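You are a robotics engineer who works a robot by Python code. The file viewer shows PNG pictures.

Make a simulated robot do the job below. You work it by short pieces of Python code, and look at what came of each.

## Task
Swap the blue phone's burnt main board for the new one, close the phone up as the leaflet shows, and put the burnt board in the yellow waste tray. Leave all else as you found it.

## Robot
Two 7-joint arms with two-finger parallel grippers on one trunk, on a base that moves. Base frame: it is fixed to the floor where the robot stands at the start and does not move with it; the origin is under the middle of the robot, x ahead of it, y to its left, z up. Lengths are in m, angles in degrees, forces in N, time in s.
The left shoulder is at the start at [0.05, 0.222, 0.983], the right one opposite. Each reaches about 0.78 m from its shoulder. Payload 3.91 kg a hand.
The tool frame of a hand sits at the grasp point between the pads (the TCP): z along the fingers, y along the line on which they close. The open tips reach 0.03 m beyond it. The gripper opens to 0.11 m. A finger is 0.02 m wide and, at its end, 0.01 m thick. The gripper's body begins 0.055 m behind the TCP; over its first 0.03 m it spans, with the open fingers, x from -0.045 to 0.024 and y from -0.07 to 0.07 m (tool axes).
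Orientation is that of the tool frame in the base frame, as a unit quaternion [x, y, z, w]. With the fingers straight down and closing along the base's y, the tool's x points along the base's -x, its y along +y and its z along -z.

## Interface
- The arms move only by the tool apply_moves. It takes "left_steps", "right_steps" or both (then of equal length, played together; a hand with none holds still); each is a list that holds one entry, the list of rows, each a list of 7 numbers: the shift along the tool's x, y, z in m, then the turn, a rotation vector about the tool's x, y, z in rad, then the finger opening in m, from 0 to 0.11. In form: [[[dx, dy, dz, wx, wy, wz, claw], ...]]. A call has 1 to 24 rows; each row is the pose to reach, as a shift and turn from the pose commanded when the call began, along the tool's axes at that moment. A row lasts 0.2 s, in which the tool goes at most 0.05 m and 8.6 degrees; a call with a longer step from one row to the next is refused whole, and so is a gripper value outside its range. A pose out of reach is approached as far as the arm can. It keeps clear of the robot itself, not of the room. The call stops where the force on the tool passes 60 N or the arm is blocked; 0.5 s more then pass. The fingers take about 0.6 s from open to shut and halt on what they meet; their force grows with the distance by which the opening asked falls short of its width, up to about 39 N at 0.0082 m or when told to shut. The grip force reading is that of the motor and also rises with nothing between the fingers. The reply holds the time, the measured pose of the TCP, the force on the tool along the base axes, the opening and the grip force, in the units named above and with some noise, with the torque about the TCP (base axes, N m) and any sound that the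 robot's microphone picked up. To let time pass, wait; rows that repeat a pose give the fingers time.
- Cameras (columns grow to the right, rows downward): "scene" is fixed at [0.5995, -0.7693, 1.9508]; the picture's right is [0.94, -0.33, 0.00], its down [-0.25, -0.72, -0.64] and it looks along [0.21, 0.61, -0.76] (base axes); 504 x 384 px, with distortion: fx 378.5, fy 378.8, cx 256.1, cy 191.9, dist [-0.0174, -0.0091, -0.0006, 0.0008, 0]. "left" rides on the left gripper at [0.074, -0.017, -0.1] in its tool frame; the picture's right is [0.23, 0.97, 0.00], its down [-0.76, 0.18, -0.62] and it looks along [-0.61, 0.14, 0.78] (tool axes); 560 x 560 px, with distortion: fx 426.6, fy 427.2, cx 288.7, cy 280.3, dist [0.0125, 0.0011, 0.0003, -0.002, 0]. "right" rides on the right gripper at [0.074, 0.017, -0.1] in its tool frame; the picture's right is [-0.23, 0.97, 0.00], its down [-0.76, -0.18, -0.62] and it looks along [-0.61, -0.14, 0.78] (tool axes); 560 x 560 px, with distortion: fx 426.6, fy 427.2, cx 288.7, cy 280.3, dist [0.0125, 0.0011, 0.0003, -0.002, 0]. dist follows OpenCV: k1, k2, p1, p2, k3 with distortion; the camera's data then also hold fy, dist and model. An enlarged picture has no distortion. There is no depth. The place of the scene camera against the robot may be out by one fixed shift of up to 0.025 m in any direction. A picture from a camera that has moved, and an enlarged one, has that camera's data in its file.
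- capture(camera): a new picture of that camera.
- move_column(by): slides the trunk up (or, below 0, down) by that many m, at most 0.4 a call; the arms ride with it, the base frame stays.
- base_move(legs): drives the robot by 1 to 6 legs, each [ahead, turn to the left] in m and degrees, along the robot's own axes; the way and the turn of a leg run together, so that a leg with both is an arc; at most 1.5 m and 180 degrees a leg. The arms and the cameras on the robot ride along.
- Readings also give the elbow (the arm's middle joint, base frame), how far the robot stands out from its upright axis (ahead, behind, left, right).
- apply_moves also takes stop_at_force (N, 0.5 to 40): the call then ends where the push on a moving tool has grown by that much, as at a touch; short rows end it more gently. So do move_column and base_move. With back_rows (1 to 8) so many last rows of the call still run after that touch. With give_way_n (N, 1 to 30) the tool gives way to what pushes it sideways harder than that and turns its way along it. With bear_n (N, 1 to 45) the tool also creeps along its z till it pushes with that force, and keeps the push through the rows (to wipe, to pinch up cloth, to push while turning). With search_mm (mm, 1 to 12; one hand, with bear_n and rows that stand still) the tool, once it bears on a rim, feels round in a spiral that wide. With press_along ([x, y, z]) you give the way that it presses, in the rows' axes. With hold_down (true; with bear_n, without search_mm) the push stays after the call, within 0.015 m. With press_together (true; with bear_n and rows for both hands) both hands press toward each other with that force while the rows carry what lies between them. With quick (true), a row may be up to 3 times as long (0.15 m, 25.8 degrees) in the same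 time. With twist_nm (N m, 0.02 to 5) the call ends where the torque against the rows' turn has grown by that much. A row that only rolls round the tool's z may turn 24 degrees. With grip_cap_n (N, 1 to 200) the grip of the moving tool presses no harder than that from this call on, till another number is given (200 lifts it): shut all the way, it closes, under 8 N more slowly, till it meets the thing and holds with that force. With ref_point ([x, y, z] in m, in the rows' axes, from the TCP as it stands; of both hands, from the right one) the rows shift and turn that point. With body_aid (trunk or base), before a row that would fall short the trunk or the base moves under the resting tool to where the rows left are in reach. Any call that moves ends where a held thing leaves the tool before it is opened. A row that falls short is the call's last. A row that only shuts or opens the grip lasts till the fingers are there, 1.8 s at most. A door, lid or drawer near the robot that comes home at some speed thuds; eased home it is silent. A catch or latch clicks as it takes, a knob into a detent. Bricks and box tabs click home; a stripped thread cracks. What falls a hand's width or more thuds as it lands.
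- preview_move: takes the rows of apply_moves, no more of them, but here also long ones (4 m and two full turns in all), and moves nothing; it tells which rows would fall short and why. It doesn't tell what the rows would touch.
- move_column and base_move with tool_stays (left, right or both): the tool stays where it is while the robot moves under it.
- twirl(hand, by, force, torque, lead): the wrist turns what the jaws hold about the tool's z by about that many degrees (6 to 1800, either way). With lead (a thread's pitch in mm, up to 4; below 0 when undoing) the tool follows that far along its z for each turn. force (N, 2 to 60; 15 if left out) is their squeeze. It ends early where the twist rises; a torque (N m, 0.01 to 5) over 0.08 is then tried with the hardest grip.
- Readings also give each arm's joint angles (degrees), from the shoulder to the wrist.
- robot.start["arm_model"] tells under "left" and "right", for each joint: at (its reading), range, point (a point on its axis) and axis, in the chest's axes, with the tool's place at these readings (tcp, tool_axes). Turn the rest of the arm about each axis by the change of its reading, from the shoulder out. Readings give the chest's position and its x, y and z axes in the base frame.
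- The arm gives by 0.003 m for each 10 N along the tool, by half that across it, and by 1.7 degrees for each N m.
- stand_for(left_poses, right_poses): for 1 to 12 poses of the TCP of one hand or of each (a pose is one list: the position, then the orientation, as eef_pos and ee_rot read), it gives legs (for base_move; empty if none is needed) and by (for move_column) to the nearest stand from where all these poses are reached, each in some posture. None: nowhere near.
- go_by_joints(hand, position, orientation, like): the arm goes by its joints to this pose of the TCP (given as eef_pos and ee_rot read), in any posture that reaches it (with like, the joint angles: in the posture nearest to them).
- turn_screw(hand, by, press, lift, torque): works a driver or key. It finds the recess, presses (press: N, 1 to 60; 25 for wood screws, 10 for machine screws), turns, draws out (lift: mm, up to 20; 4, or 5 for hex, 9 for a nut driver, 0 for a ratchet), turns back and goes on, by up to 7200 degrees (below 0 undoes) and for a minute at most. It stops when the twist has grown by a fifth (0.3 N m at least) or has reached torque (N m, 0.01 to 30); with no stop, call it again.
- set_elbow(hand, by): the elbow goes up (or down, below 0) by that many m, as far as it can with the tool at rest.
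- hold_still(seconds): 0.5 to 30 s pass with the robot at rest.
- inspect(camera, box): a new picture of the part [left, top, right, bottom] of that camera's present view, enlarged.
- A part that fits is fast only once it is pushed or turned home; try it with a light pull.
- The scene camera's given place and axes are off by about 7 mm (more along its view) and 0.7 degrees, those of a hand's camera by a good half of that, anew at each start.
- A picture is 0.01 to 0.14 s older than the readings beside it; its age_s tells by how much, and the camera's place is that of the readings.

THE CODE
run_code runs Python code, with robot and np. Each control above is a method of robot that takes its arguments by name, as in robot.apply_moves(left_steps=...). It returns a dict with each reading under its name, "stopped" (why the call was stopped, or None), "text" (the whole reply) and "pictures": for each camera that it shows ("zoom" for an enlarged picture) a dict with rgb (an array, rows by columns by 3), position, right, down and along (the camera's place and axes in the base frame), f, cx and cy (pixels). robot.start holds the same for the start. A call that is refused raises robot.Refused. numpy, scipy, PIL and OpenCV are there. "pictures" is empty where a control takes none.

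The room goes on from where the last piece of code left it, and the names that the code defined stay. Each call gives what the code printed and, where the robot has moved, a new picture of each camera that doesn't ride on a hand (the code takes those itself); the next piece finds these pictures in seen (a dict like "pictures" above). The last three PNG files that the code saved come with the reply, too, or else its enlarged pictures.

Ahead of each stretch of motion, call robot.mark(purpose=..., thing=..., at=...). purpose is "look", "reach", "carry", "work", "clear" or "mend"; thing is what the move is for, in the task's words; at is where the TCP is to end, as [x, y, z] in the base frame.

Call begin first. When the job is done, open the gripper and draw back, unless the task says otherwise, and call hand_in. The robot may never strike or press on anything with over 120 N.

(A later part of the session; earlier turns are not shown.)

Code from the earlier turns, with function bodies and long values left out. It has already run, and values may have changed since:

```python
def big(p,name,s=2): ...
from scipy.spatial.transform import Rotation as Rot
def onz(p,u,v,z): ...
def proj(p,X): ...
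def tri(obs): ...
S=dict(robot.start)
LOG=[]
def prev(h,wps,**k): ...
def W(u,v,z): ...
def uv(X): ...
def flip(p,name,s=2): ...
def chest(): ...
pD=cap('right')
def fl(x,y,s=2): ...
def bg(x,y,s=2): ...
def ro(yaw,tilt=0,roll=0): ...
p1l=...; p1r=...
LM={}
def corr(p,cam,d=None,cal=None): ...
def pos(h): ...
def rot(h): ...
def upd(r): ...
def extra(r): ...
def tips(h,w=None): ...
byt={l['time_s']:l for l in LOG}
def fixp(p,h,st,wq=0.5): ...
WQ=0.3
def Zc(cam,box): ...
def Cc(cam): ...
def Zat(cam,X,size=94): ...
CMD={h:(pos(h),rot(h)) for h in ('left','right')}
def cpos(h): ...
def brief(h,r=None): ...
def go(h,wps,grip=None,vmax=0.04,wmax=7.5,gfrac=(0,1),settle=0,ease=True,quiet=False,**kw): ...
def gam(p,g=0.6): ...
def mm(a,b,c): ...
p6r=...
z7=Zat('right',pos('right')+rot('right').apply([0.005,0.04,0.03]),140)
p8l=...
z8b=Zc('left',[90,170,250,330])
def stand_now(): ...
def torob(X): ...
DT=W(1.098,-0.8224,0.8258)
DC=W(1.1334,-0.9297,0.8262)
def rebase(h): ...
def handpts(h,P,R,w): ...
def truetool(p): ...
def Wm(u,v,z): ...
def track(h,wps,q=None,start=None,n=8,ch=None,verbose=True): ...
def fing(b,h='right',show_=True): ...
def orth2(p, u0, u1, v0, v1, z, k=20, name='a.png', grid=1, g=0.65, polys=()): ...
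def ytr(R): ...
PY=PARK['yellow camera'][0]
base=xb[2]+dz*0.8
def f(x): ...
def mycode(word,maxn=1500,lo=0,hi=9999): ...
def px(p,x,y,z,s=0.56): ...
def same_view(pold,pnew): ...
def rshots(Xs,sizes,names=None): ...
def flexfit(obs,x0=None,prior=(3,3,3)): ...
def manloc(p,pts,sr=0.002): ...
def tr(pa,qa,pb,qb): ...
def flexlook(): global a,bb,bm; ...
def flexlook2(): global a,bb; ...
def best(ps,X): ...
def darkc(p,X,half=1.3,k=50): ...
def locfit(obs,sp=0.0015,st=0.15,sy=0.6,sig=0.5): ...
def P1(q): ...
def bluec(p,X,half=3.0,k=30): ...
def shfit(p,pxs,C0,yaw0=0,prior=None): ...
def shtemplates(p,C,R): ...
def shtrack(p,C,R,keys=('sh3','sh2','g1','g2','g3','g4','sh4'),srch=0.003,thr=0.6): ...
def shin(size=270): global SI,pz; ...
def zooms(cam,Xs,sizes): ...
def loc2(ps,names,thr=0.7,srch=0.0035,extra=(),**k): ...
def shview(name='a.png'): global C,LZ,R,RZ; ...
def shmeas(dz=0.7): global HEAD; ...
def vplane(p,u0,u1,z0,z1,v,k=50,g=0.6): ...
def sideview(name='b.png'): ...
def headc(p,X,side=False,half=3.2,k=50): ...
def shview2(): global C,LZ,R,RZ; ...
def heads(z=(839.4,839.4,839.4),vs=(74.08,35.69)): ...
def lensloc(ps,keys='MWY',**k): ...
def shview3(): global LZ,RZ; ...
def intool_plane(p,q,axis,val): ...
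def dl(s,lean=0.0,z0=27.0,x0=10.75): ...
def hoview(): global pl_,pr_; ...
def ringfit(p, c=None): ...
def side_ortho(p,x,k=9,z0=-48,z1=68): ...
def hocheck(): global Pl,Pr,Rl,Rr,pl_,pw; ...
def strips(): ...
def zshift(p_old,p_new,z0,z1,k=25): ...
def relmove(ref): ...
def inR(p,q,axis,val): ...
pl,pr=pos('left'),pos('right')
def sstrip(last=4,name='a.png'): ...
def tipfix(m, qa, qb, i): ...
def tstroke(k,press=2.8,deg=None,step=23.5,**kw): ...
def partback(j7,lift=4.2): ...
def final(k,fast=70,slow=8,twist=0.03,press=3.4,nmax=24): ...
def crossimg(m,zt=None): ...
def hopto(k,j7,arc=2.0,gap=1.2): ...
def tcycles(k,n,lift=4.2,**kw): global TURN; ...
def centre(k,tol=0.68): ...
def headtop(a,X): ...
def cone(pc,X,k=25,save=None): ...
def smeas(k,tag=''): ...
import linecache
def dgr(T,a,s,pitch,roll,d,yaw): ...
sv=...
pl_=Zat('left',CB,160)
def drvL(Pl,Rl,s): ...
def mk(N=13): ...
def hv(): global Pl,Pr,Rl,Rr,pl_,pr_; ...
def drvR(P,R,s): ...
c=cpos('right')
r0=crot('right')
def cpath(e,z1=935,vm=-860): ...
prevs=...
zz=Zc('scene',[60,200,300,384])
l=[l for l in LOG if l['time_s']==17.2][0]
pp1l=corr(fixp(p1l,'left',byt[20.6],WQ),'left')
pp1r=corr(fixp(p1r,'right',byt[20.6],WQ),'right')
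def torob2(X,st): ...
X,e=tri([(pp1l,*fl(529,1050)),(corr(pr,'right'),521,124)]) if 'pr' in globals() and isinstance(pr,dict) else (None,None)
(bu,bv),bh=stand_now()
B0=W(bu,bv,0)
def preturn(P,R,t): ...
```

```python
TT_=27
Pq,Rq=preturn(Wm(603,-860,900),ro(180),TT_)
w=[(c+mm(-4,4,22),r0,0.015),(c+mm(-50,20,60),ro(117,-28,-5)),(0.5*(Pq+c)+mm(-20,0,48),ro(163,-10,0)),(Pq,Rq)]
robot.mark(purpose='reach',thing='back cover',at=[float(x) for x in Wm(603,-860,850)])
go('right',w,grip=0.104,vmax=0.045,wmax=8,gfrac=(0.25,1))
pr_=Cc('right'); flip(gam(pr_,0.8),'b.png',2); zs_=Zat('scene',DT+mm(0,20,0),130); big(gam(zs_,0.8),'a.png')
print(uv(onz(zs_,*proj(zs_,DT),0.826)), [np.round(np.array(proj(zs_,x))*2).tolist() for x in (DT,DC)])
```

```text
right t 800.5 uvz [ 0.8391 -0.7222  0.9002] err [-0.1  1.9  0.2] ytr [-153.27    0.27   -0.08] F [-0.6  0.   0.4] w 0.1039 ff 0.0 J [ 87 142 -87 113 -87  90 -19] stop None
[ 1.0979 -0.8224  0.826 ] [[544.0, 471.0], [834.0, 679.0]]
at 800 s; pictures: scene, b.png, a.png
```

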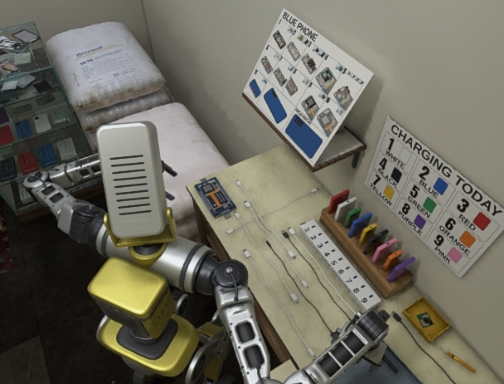

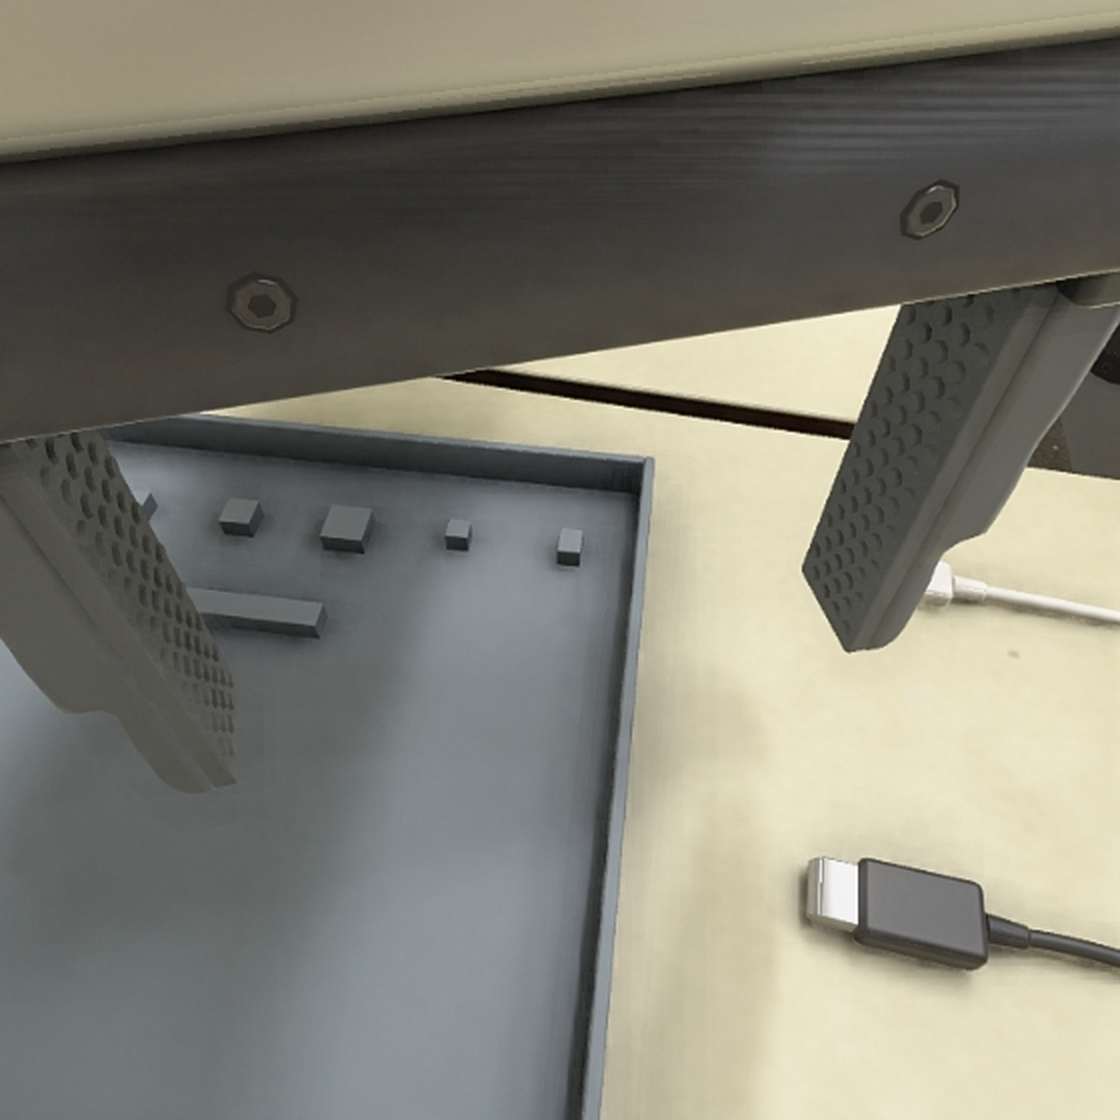

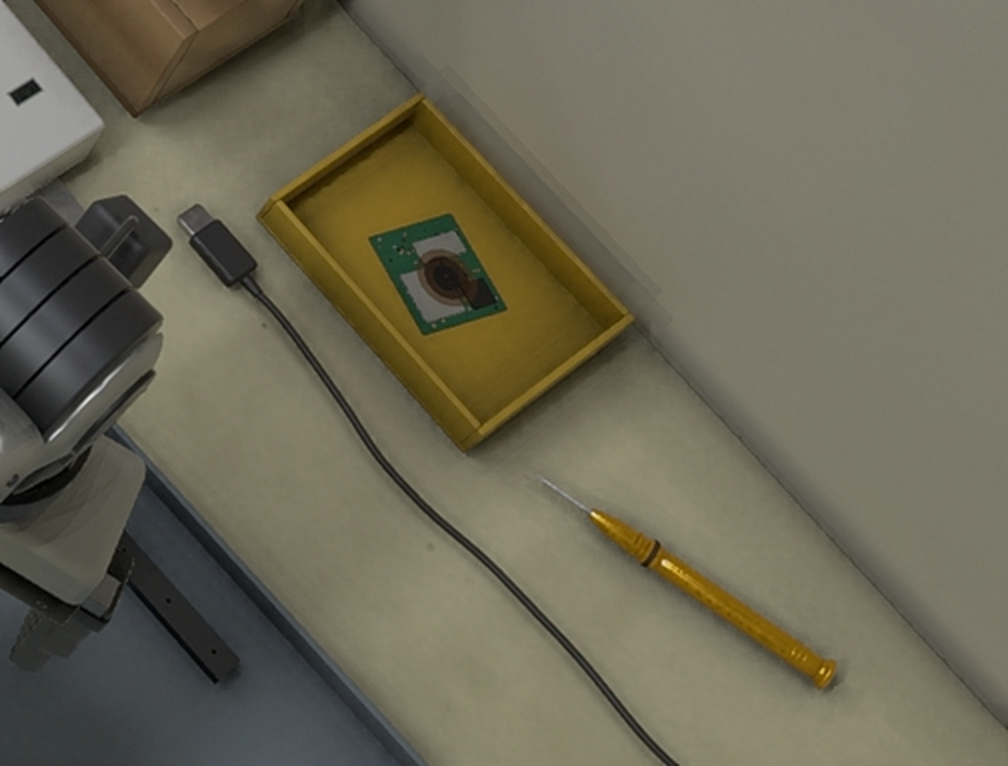

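```python
print(uv(S['right_elbow']),uv(preturn(np.array(S['right_elbow']),r0,-TT_)[0]))
flip(gam(pD,0.8),'a.png',2)
zl_=Zat('left',Wm(775,25,837),290); flip(gam(zl_,0.7),'b.png',2)
zl2_=Zat('left',Wm(772,58,837),160); flip(gam(zl2_,0.7),'c.png',2)
```

```text
[ 0.5528 -0.7402  1.0871] [ 0.3405 -0.7444  1.0871]
at 800 s; pictures: a.png, b.png, c.png
```

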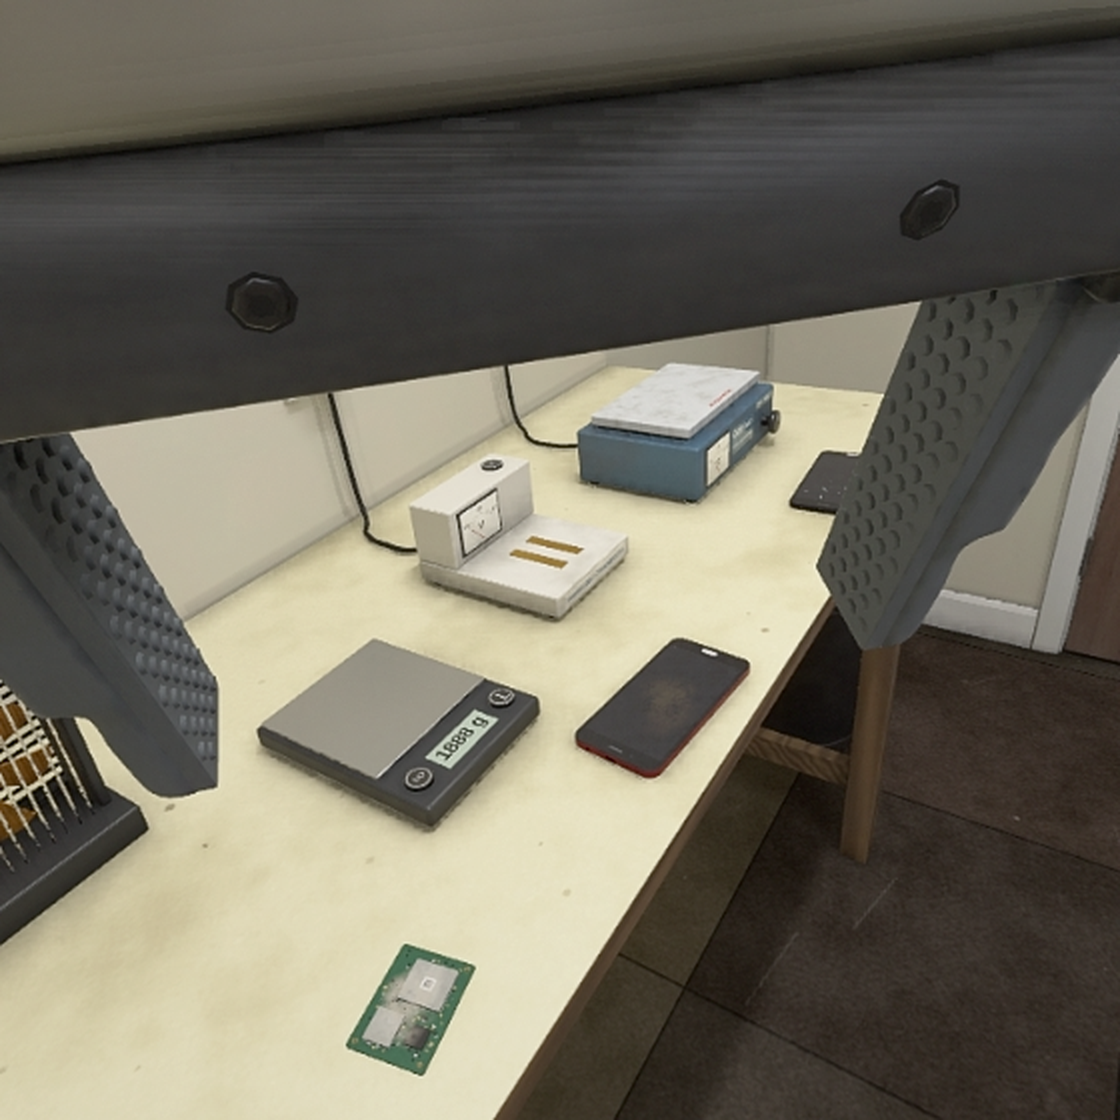

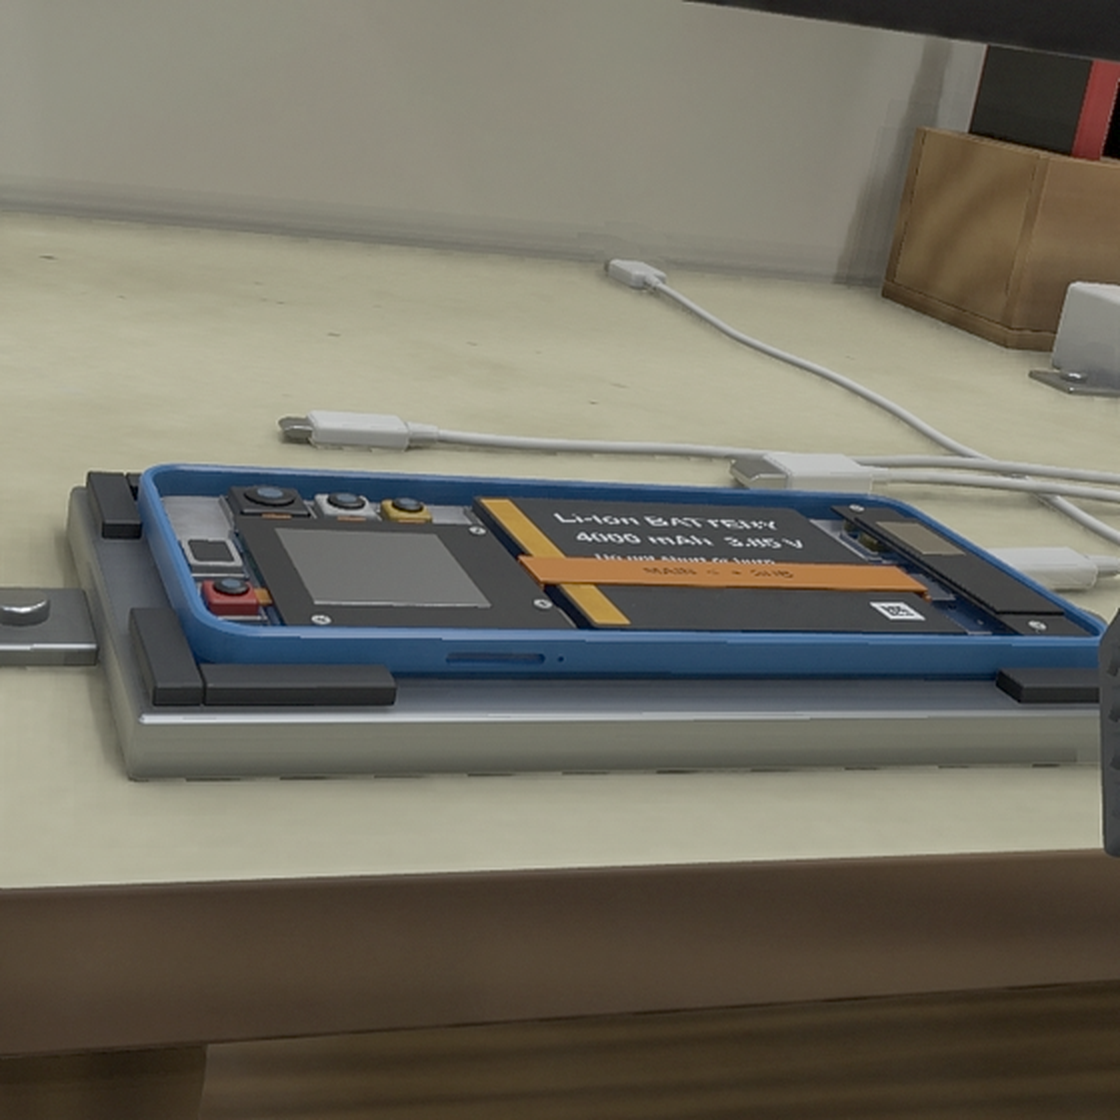

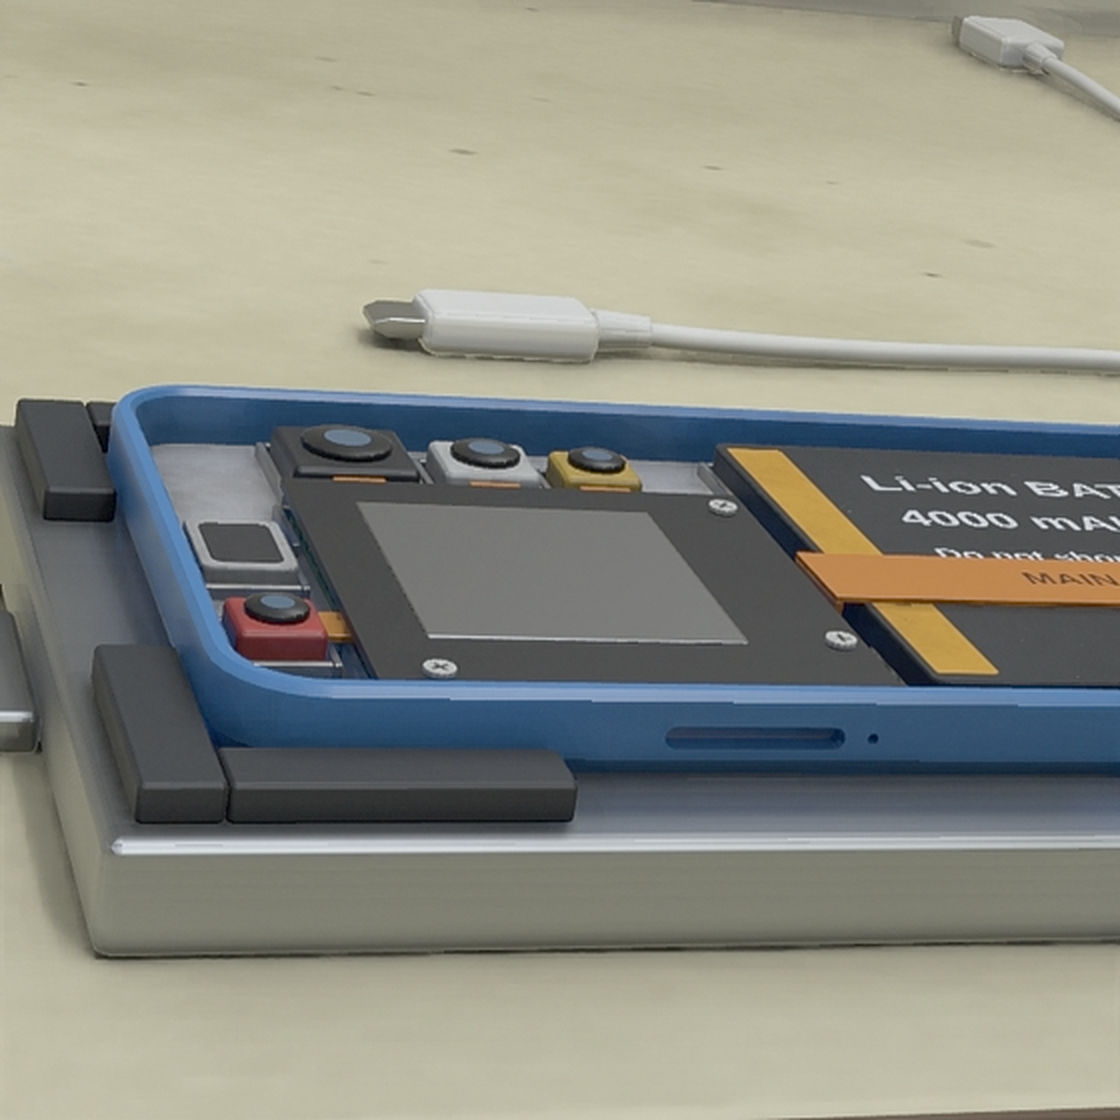

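```python
big(gam(z8b,0.8),'a.png')
zz_=Zc('scene',[236,4,386,170]); big(gam(zz_,0.9),'b.png')
zq=Zc('left',[0,0,560,560]) if False else None
big(gam(p8l,0.8),'c.png')
```

```text
at 800 s; pictures: a.png, b.png, c.png
```

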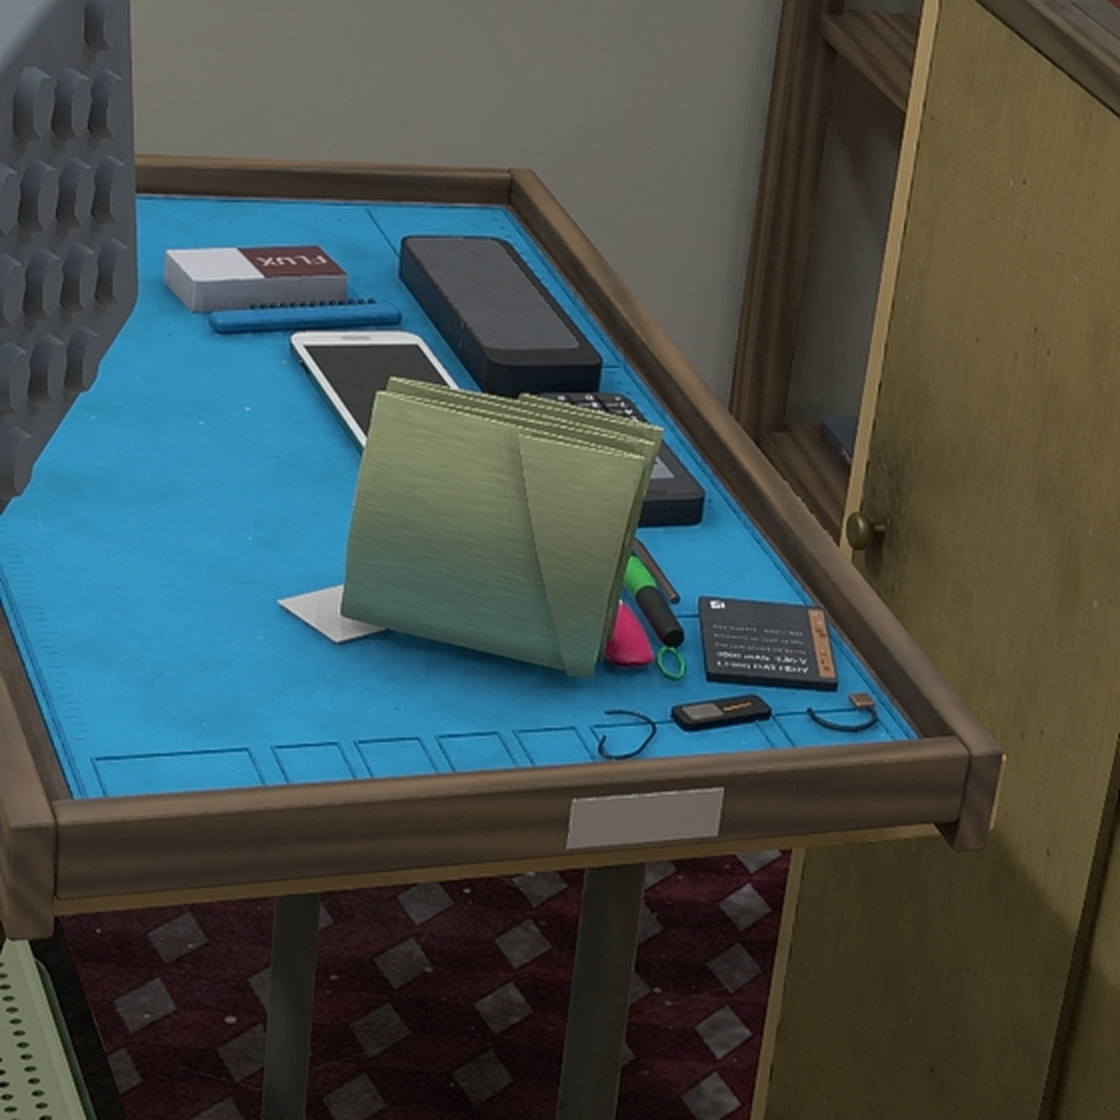

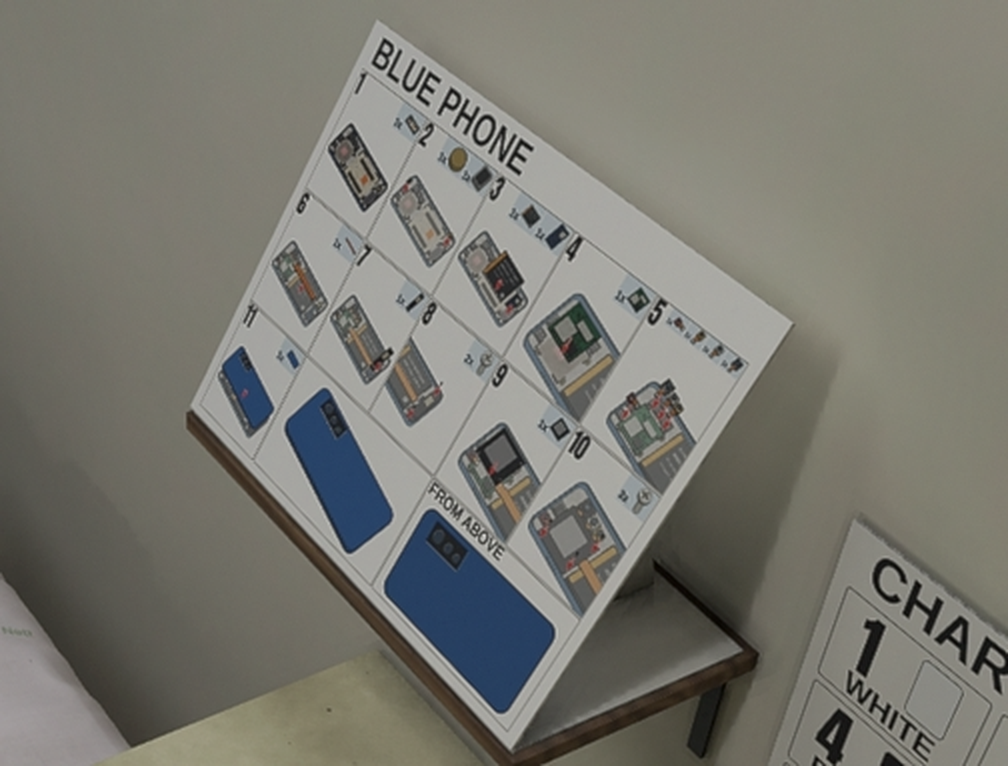

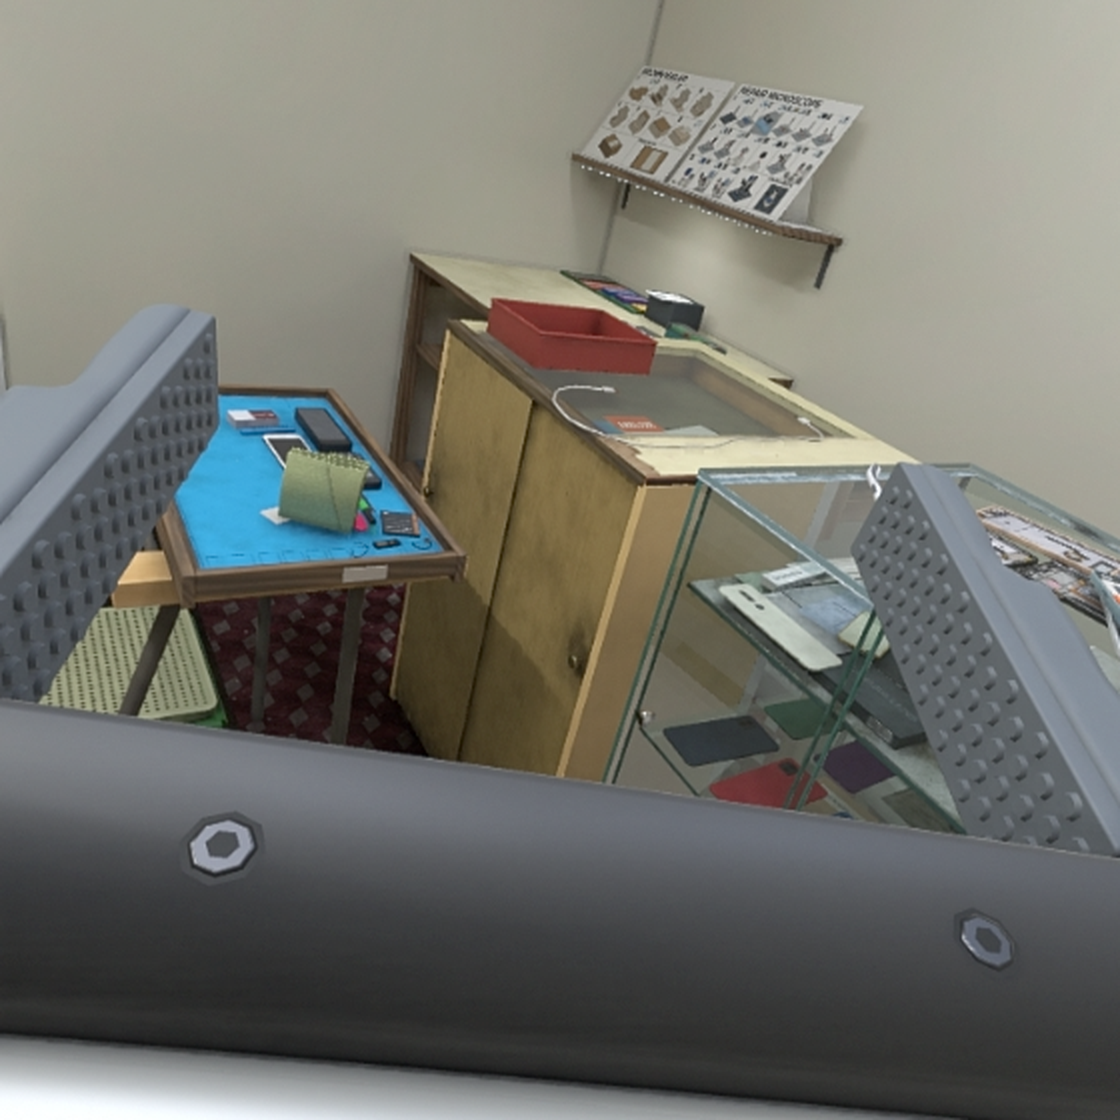

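```python
for xy in [(145,830),(0,940),(415,1010),(432,825),(500,1118)]: print(xy,uv(onz(pD,*fl(*xy),0.822)).round(3))
flip(gam(p6r,0.8),'a.png',2)
pts=[uv(x) for x in handpts('left',pos('left'),rot('left'),0.11)]; print(np.min(pts,0))
print([uv(preturn(x,r0,-TT_)[0]).round(3) for x in tips('left')],uv(preturn(np.array(S['left_elbow']),r0,-TT_)[0]))
```

```text
(145, 830) [-0.145 -0.944  0.822]
(0, 940) [-0.048 -0.946  0.822]
(415, 1010) [-0.143 -0.699  0.822]
(432, 825) [-0.245 -0.773  0.822]
(500, 1118) [-0.123 -0.629  0.822]
[0.4628 0.0301 0.873 ]
[array([ 0.845, -0.009,  0.874]), array([ 0.854, -0.022,  0.886]), array([ 0.756, -0.074,  0.874]), array([ 0.765, -0.086,  0.885])] [0.4838 0.216  1.022 ]
at 800 s; pictures: a.png
```

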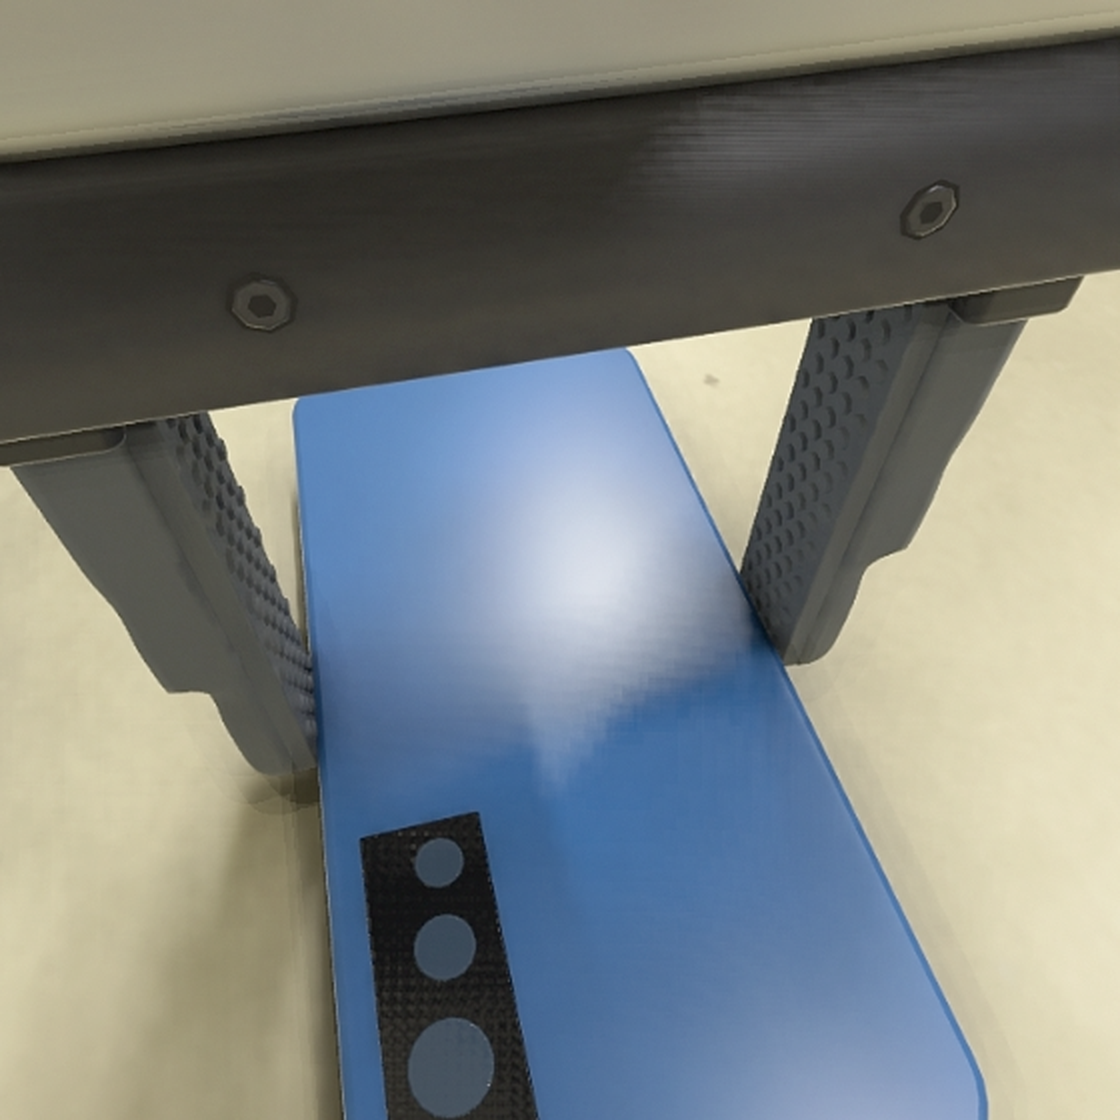

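```python
r=base([[0,-float(TT_)]])
pr_=Cc('right'); flip(gam(pr_,0.8),'a.png',2)
pl_=Cc('left'); flip(gam(pl_,0.8),'b.png',2)
```

```text
Traceback (most recent call last):
  File "code510", line 2, in <module>
    r=base([[0,-float(TT_)]])
TypeError: 'numpy.float64' object is not callable
at 800 s; pictures: none, as the robot has not moved
```

```python
def basemv(legs,**k):
    c0,A0=chest()
    r=upd(robot.base_move(legs=legs,**k)); c1,A1=chest()
    T=Rot.from_matrix(A1@A0.T)
    for h in CMD:
        if k.get('tool_stays') in (h,'both'): continue
        CMD[h]=(c1+T.apply(CMD[h][0]-c0),T*CMD[h][1])
    print('stand',stand_now(),'stop',r['stopped']); extra(r); brief('left'); brief('right'); return r
print(chest()[0])
r=basemv([[0,-float(TT_)]])
pr_=Cc('right'); flip(gam(pr_,0.8),'a.png',2)
pl_=Cc('left'); flip(gam(pl_,0.8),'b.png',2)
```

```text
[ 0.4852 -0.2179  1.0764]
stand (array([ 0.4415, -0.3059]), np.float64(9.8)) stop None
left t 802.3 uvz [ 0.7965 -0.0333  0.9016] err [ 0.4  0.2 -1.4] ytr [-54.36  37.99  -0.02] F [-0.2  0.6  0.5] w 0.1079 ff 0.0 J [ 50  73 -50 124  94 -61 -20] stop None
right t 802.3 uvz [ 0.6038 -0.858   0.901 ] err [1.4 2.1 1. ] ytr [-180.41    0.18   -0.12] F [-0.3 -0.1  0.1] w 0.1039 ff 0.1 J [ 87 142 -87 113 -87  90 -19] stop None
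at 802 s; pictures: scene, a.png, b.png
```

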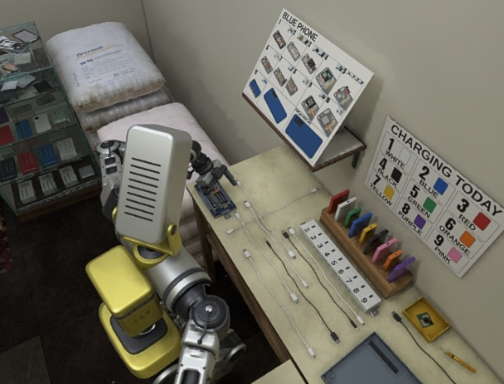

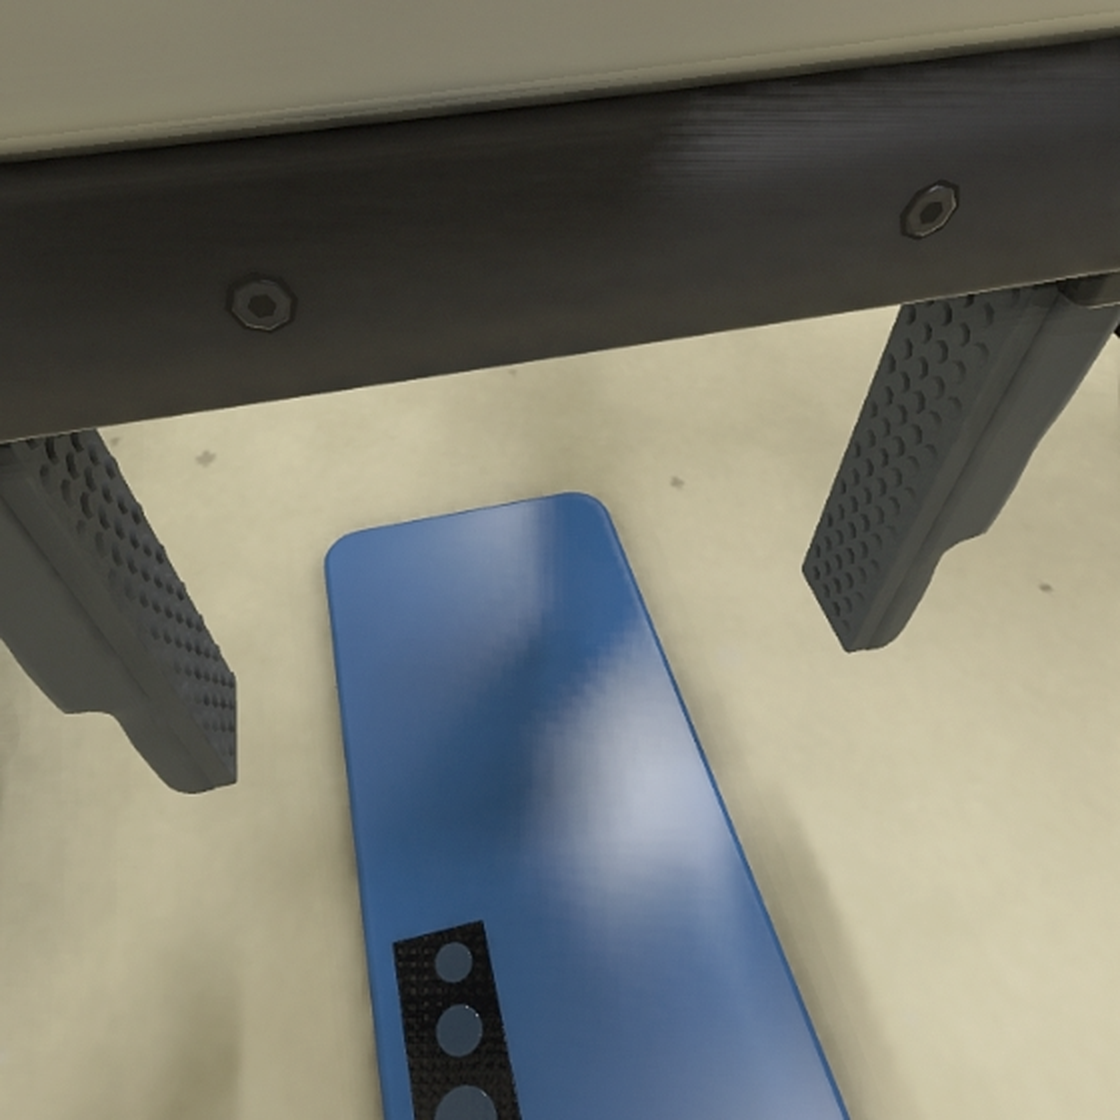

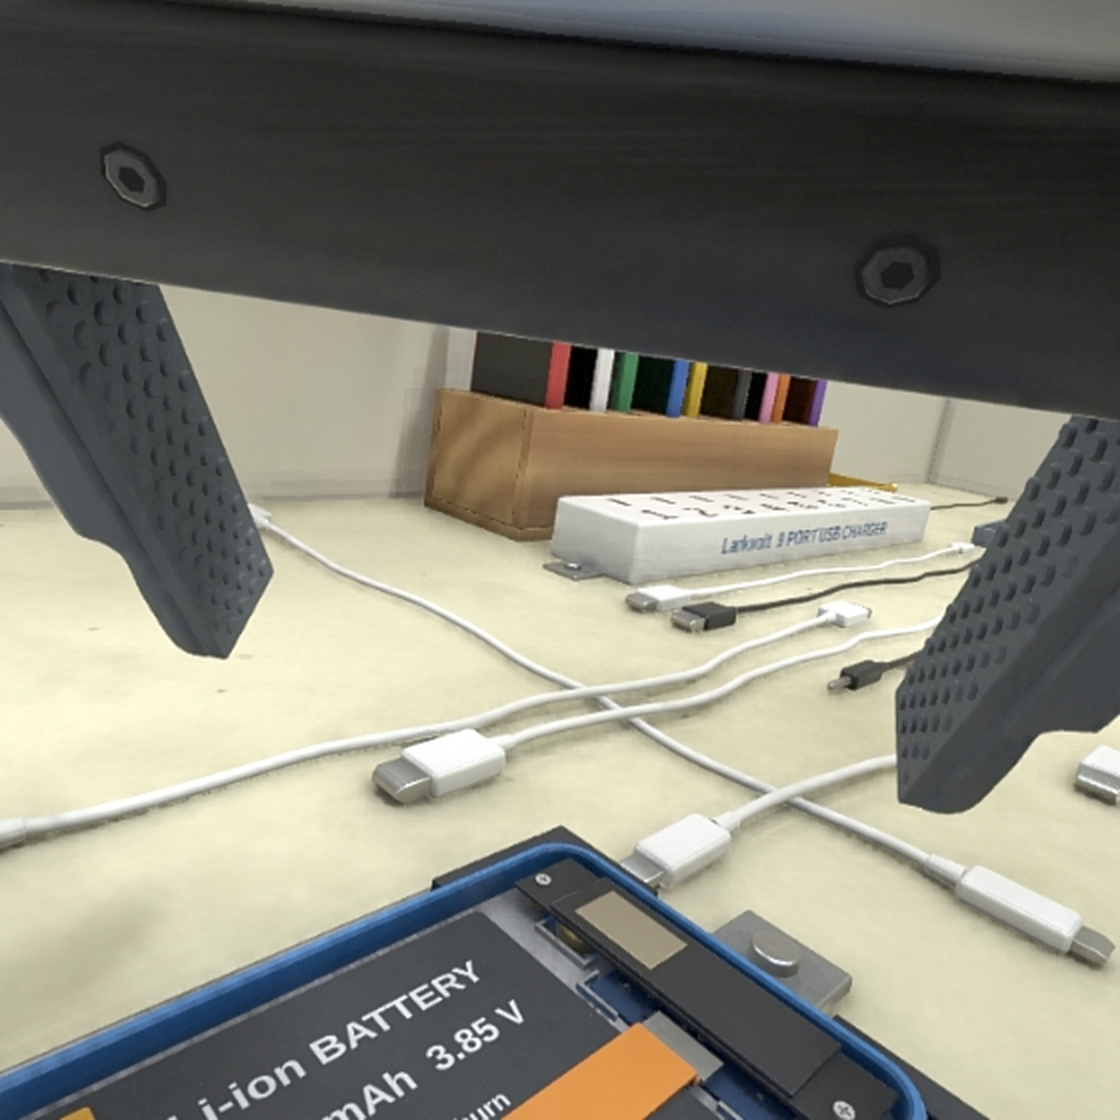

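```python
for k in ('camTL','camBL','camTR','camBR','L1','L2','L3','boltL','boltR','corner'):
    if k in LM: print(k,(uv(LM[k])*1000).round(2))
print([k for k in LM][:200])
print(PY)
```

```text
camTL [810.9   79.56 840.1 ]
camBL [793.4   79.38 840.1 ]
camTR [811.22  38.82 840.12]
camBR [793.44  38.75 840.09]
L1 [802.7   70.76 840.55]
L2 [801.26  56.68 840.57]
L3 [800.29  45.17 840.56]
boltL [777.02 115.66 826.95]
boltR [777.69 -90.57 826.9 ]
corner [705.43 132.92 819.02]
['H1', 'H2', 'H3', 'H4', 'H5', 'L1', 'L2', 'L3', 'boltL', 'boltR', 'camBL', 'camBR', 'camTL', 'camTR', 'corner', 'nb1', 'nb2', 'nb3', 'nb4', 'tBR', 'tFR', 'cM', 'cR', 'cW', 'cY', 'cn', 'dcap', 'dring', 'dtip', 'ear', 'fx1', 'fx2', 'fx3', 'fx4', 'g1', 'g2', 'g3', 'g4', 'qr', 'scr1', 'scr2', 'scr3', 'scr4', 'scr5', 'sh1', 'sh2', 'sh3', 'sh4', 'tM1', 'tM2', 'y1', 'y2', 'y3', 'y4']
[0.8965 0.1973 0.8531]
at 802 s; pictures: none, as the robot has not moved
```

```python
pc0=pr_
im=orth2(pc0,510,695,-912,-808,825.5,k=6,name='a.png',grid=5,g=0.8,polys=[([(520.5,-899.5),(685.5,-899.5),(685.5,-820.5),(520.5,-820.5)],'red')])
zc1=Zat('right',Wm(650,-885,825.5),200); orth2(zc1,620,680,-906,-866,825.5,k=17,name='b.png',grid=2,g=0.7)
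print(uv(truetool(pc0)[0]),ytr(truetool(pc0)[1]))
print(uv(truetool(p6r)[0]),ytr(truetool(p6r)[1]), 'z7',uv(truetool(z7)[0]),ytr(truetool(z7)[1]))
flip(gam(z7,0.7),'c.png',2)
```

```text
[ 0.6038 -0.858   0.901 ] [-180.4    0.2   -0.1]
[ 0.6048 -0.8629  0.8656] [-179.9   -0.4   -0.3] z7 [ 0.603  -0.8602  0.8502] [-179.9   -0.5   -0.2]
at 802 s; pictures: a.png, b.png, c.png
```

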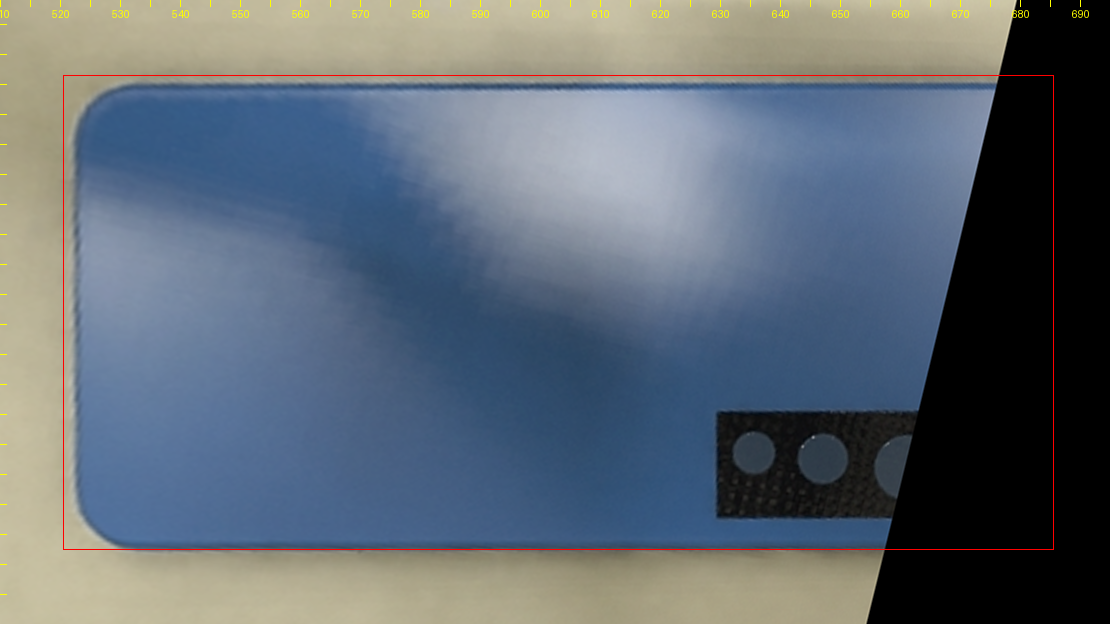

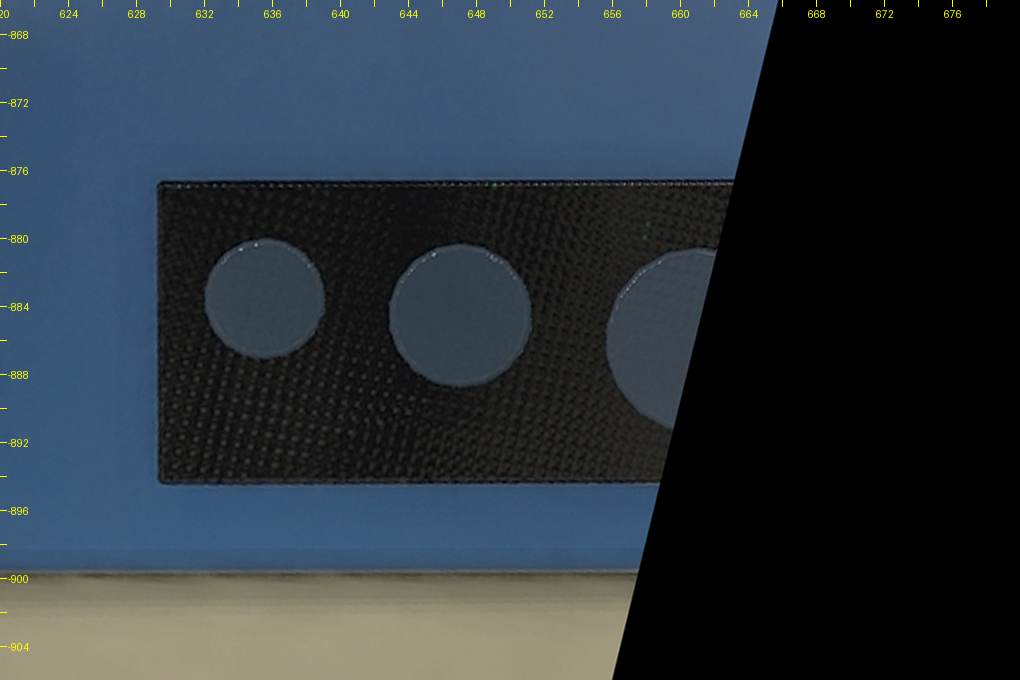

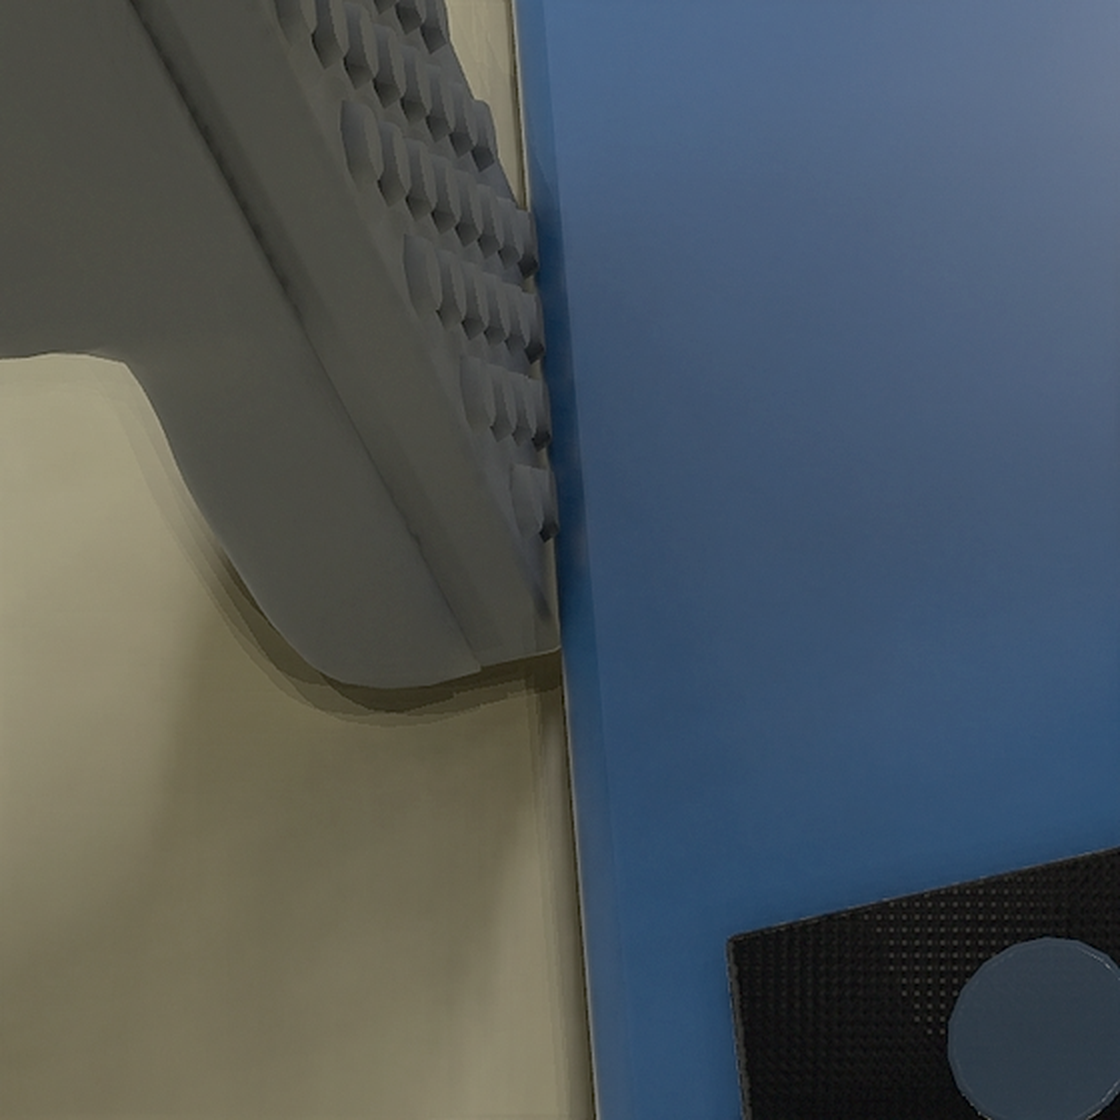

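```python
rebase('right'); c=cpos('right')
PGc=Wm(603.2,-860.8,851.8)
go('right',[(PGc+mm(0.2,0.6,14),ro(180),0.016),(PGc,ro(180),0.006)],grip=0.088,settle=1)
pc1=Cc('right'); flip(gam(pc1,0.8),'a.png',2)
zc1=Zat('right',Wm(640,-880,825.5),220); orth2(zc1,600,680,-910,-866,825.5,k=13,name='b.png',grid=2,g=0.7)
f_=fing(pc1); print(ytr(truetool(pc1)[1]))
```

```text
right t 804.1 uvz [ 0.6044 -0.8614  0.8501] err [ 1.2 -0.6 -1.7] ytr [-180.15    0.08    0.02] F [ 0.3 -0.1 -0.6] w 0.0875 ff 0.1 J [ 90 142 -97 112 -93  83 -19] stop None
pad corners [[613.92, -905.14, 820.57], [594.63, -905.09, 820.6], [614.15, -817.64, 820.55], [594.86, -817.59, 820.57]] mid [ 604.39 -861.36  820.57]
[-180.1    0.1    0. ]
at 804 s; pictures: scene, a.png, b.png
```

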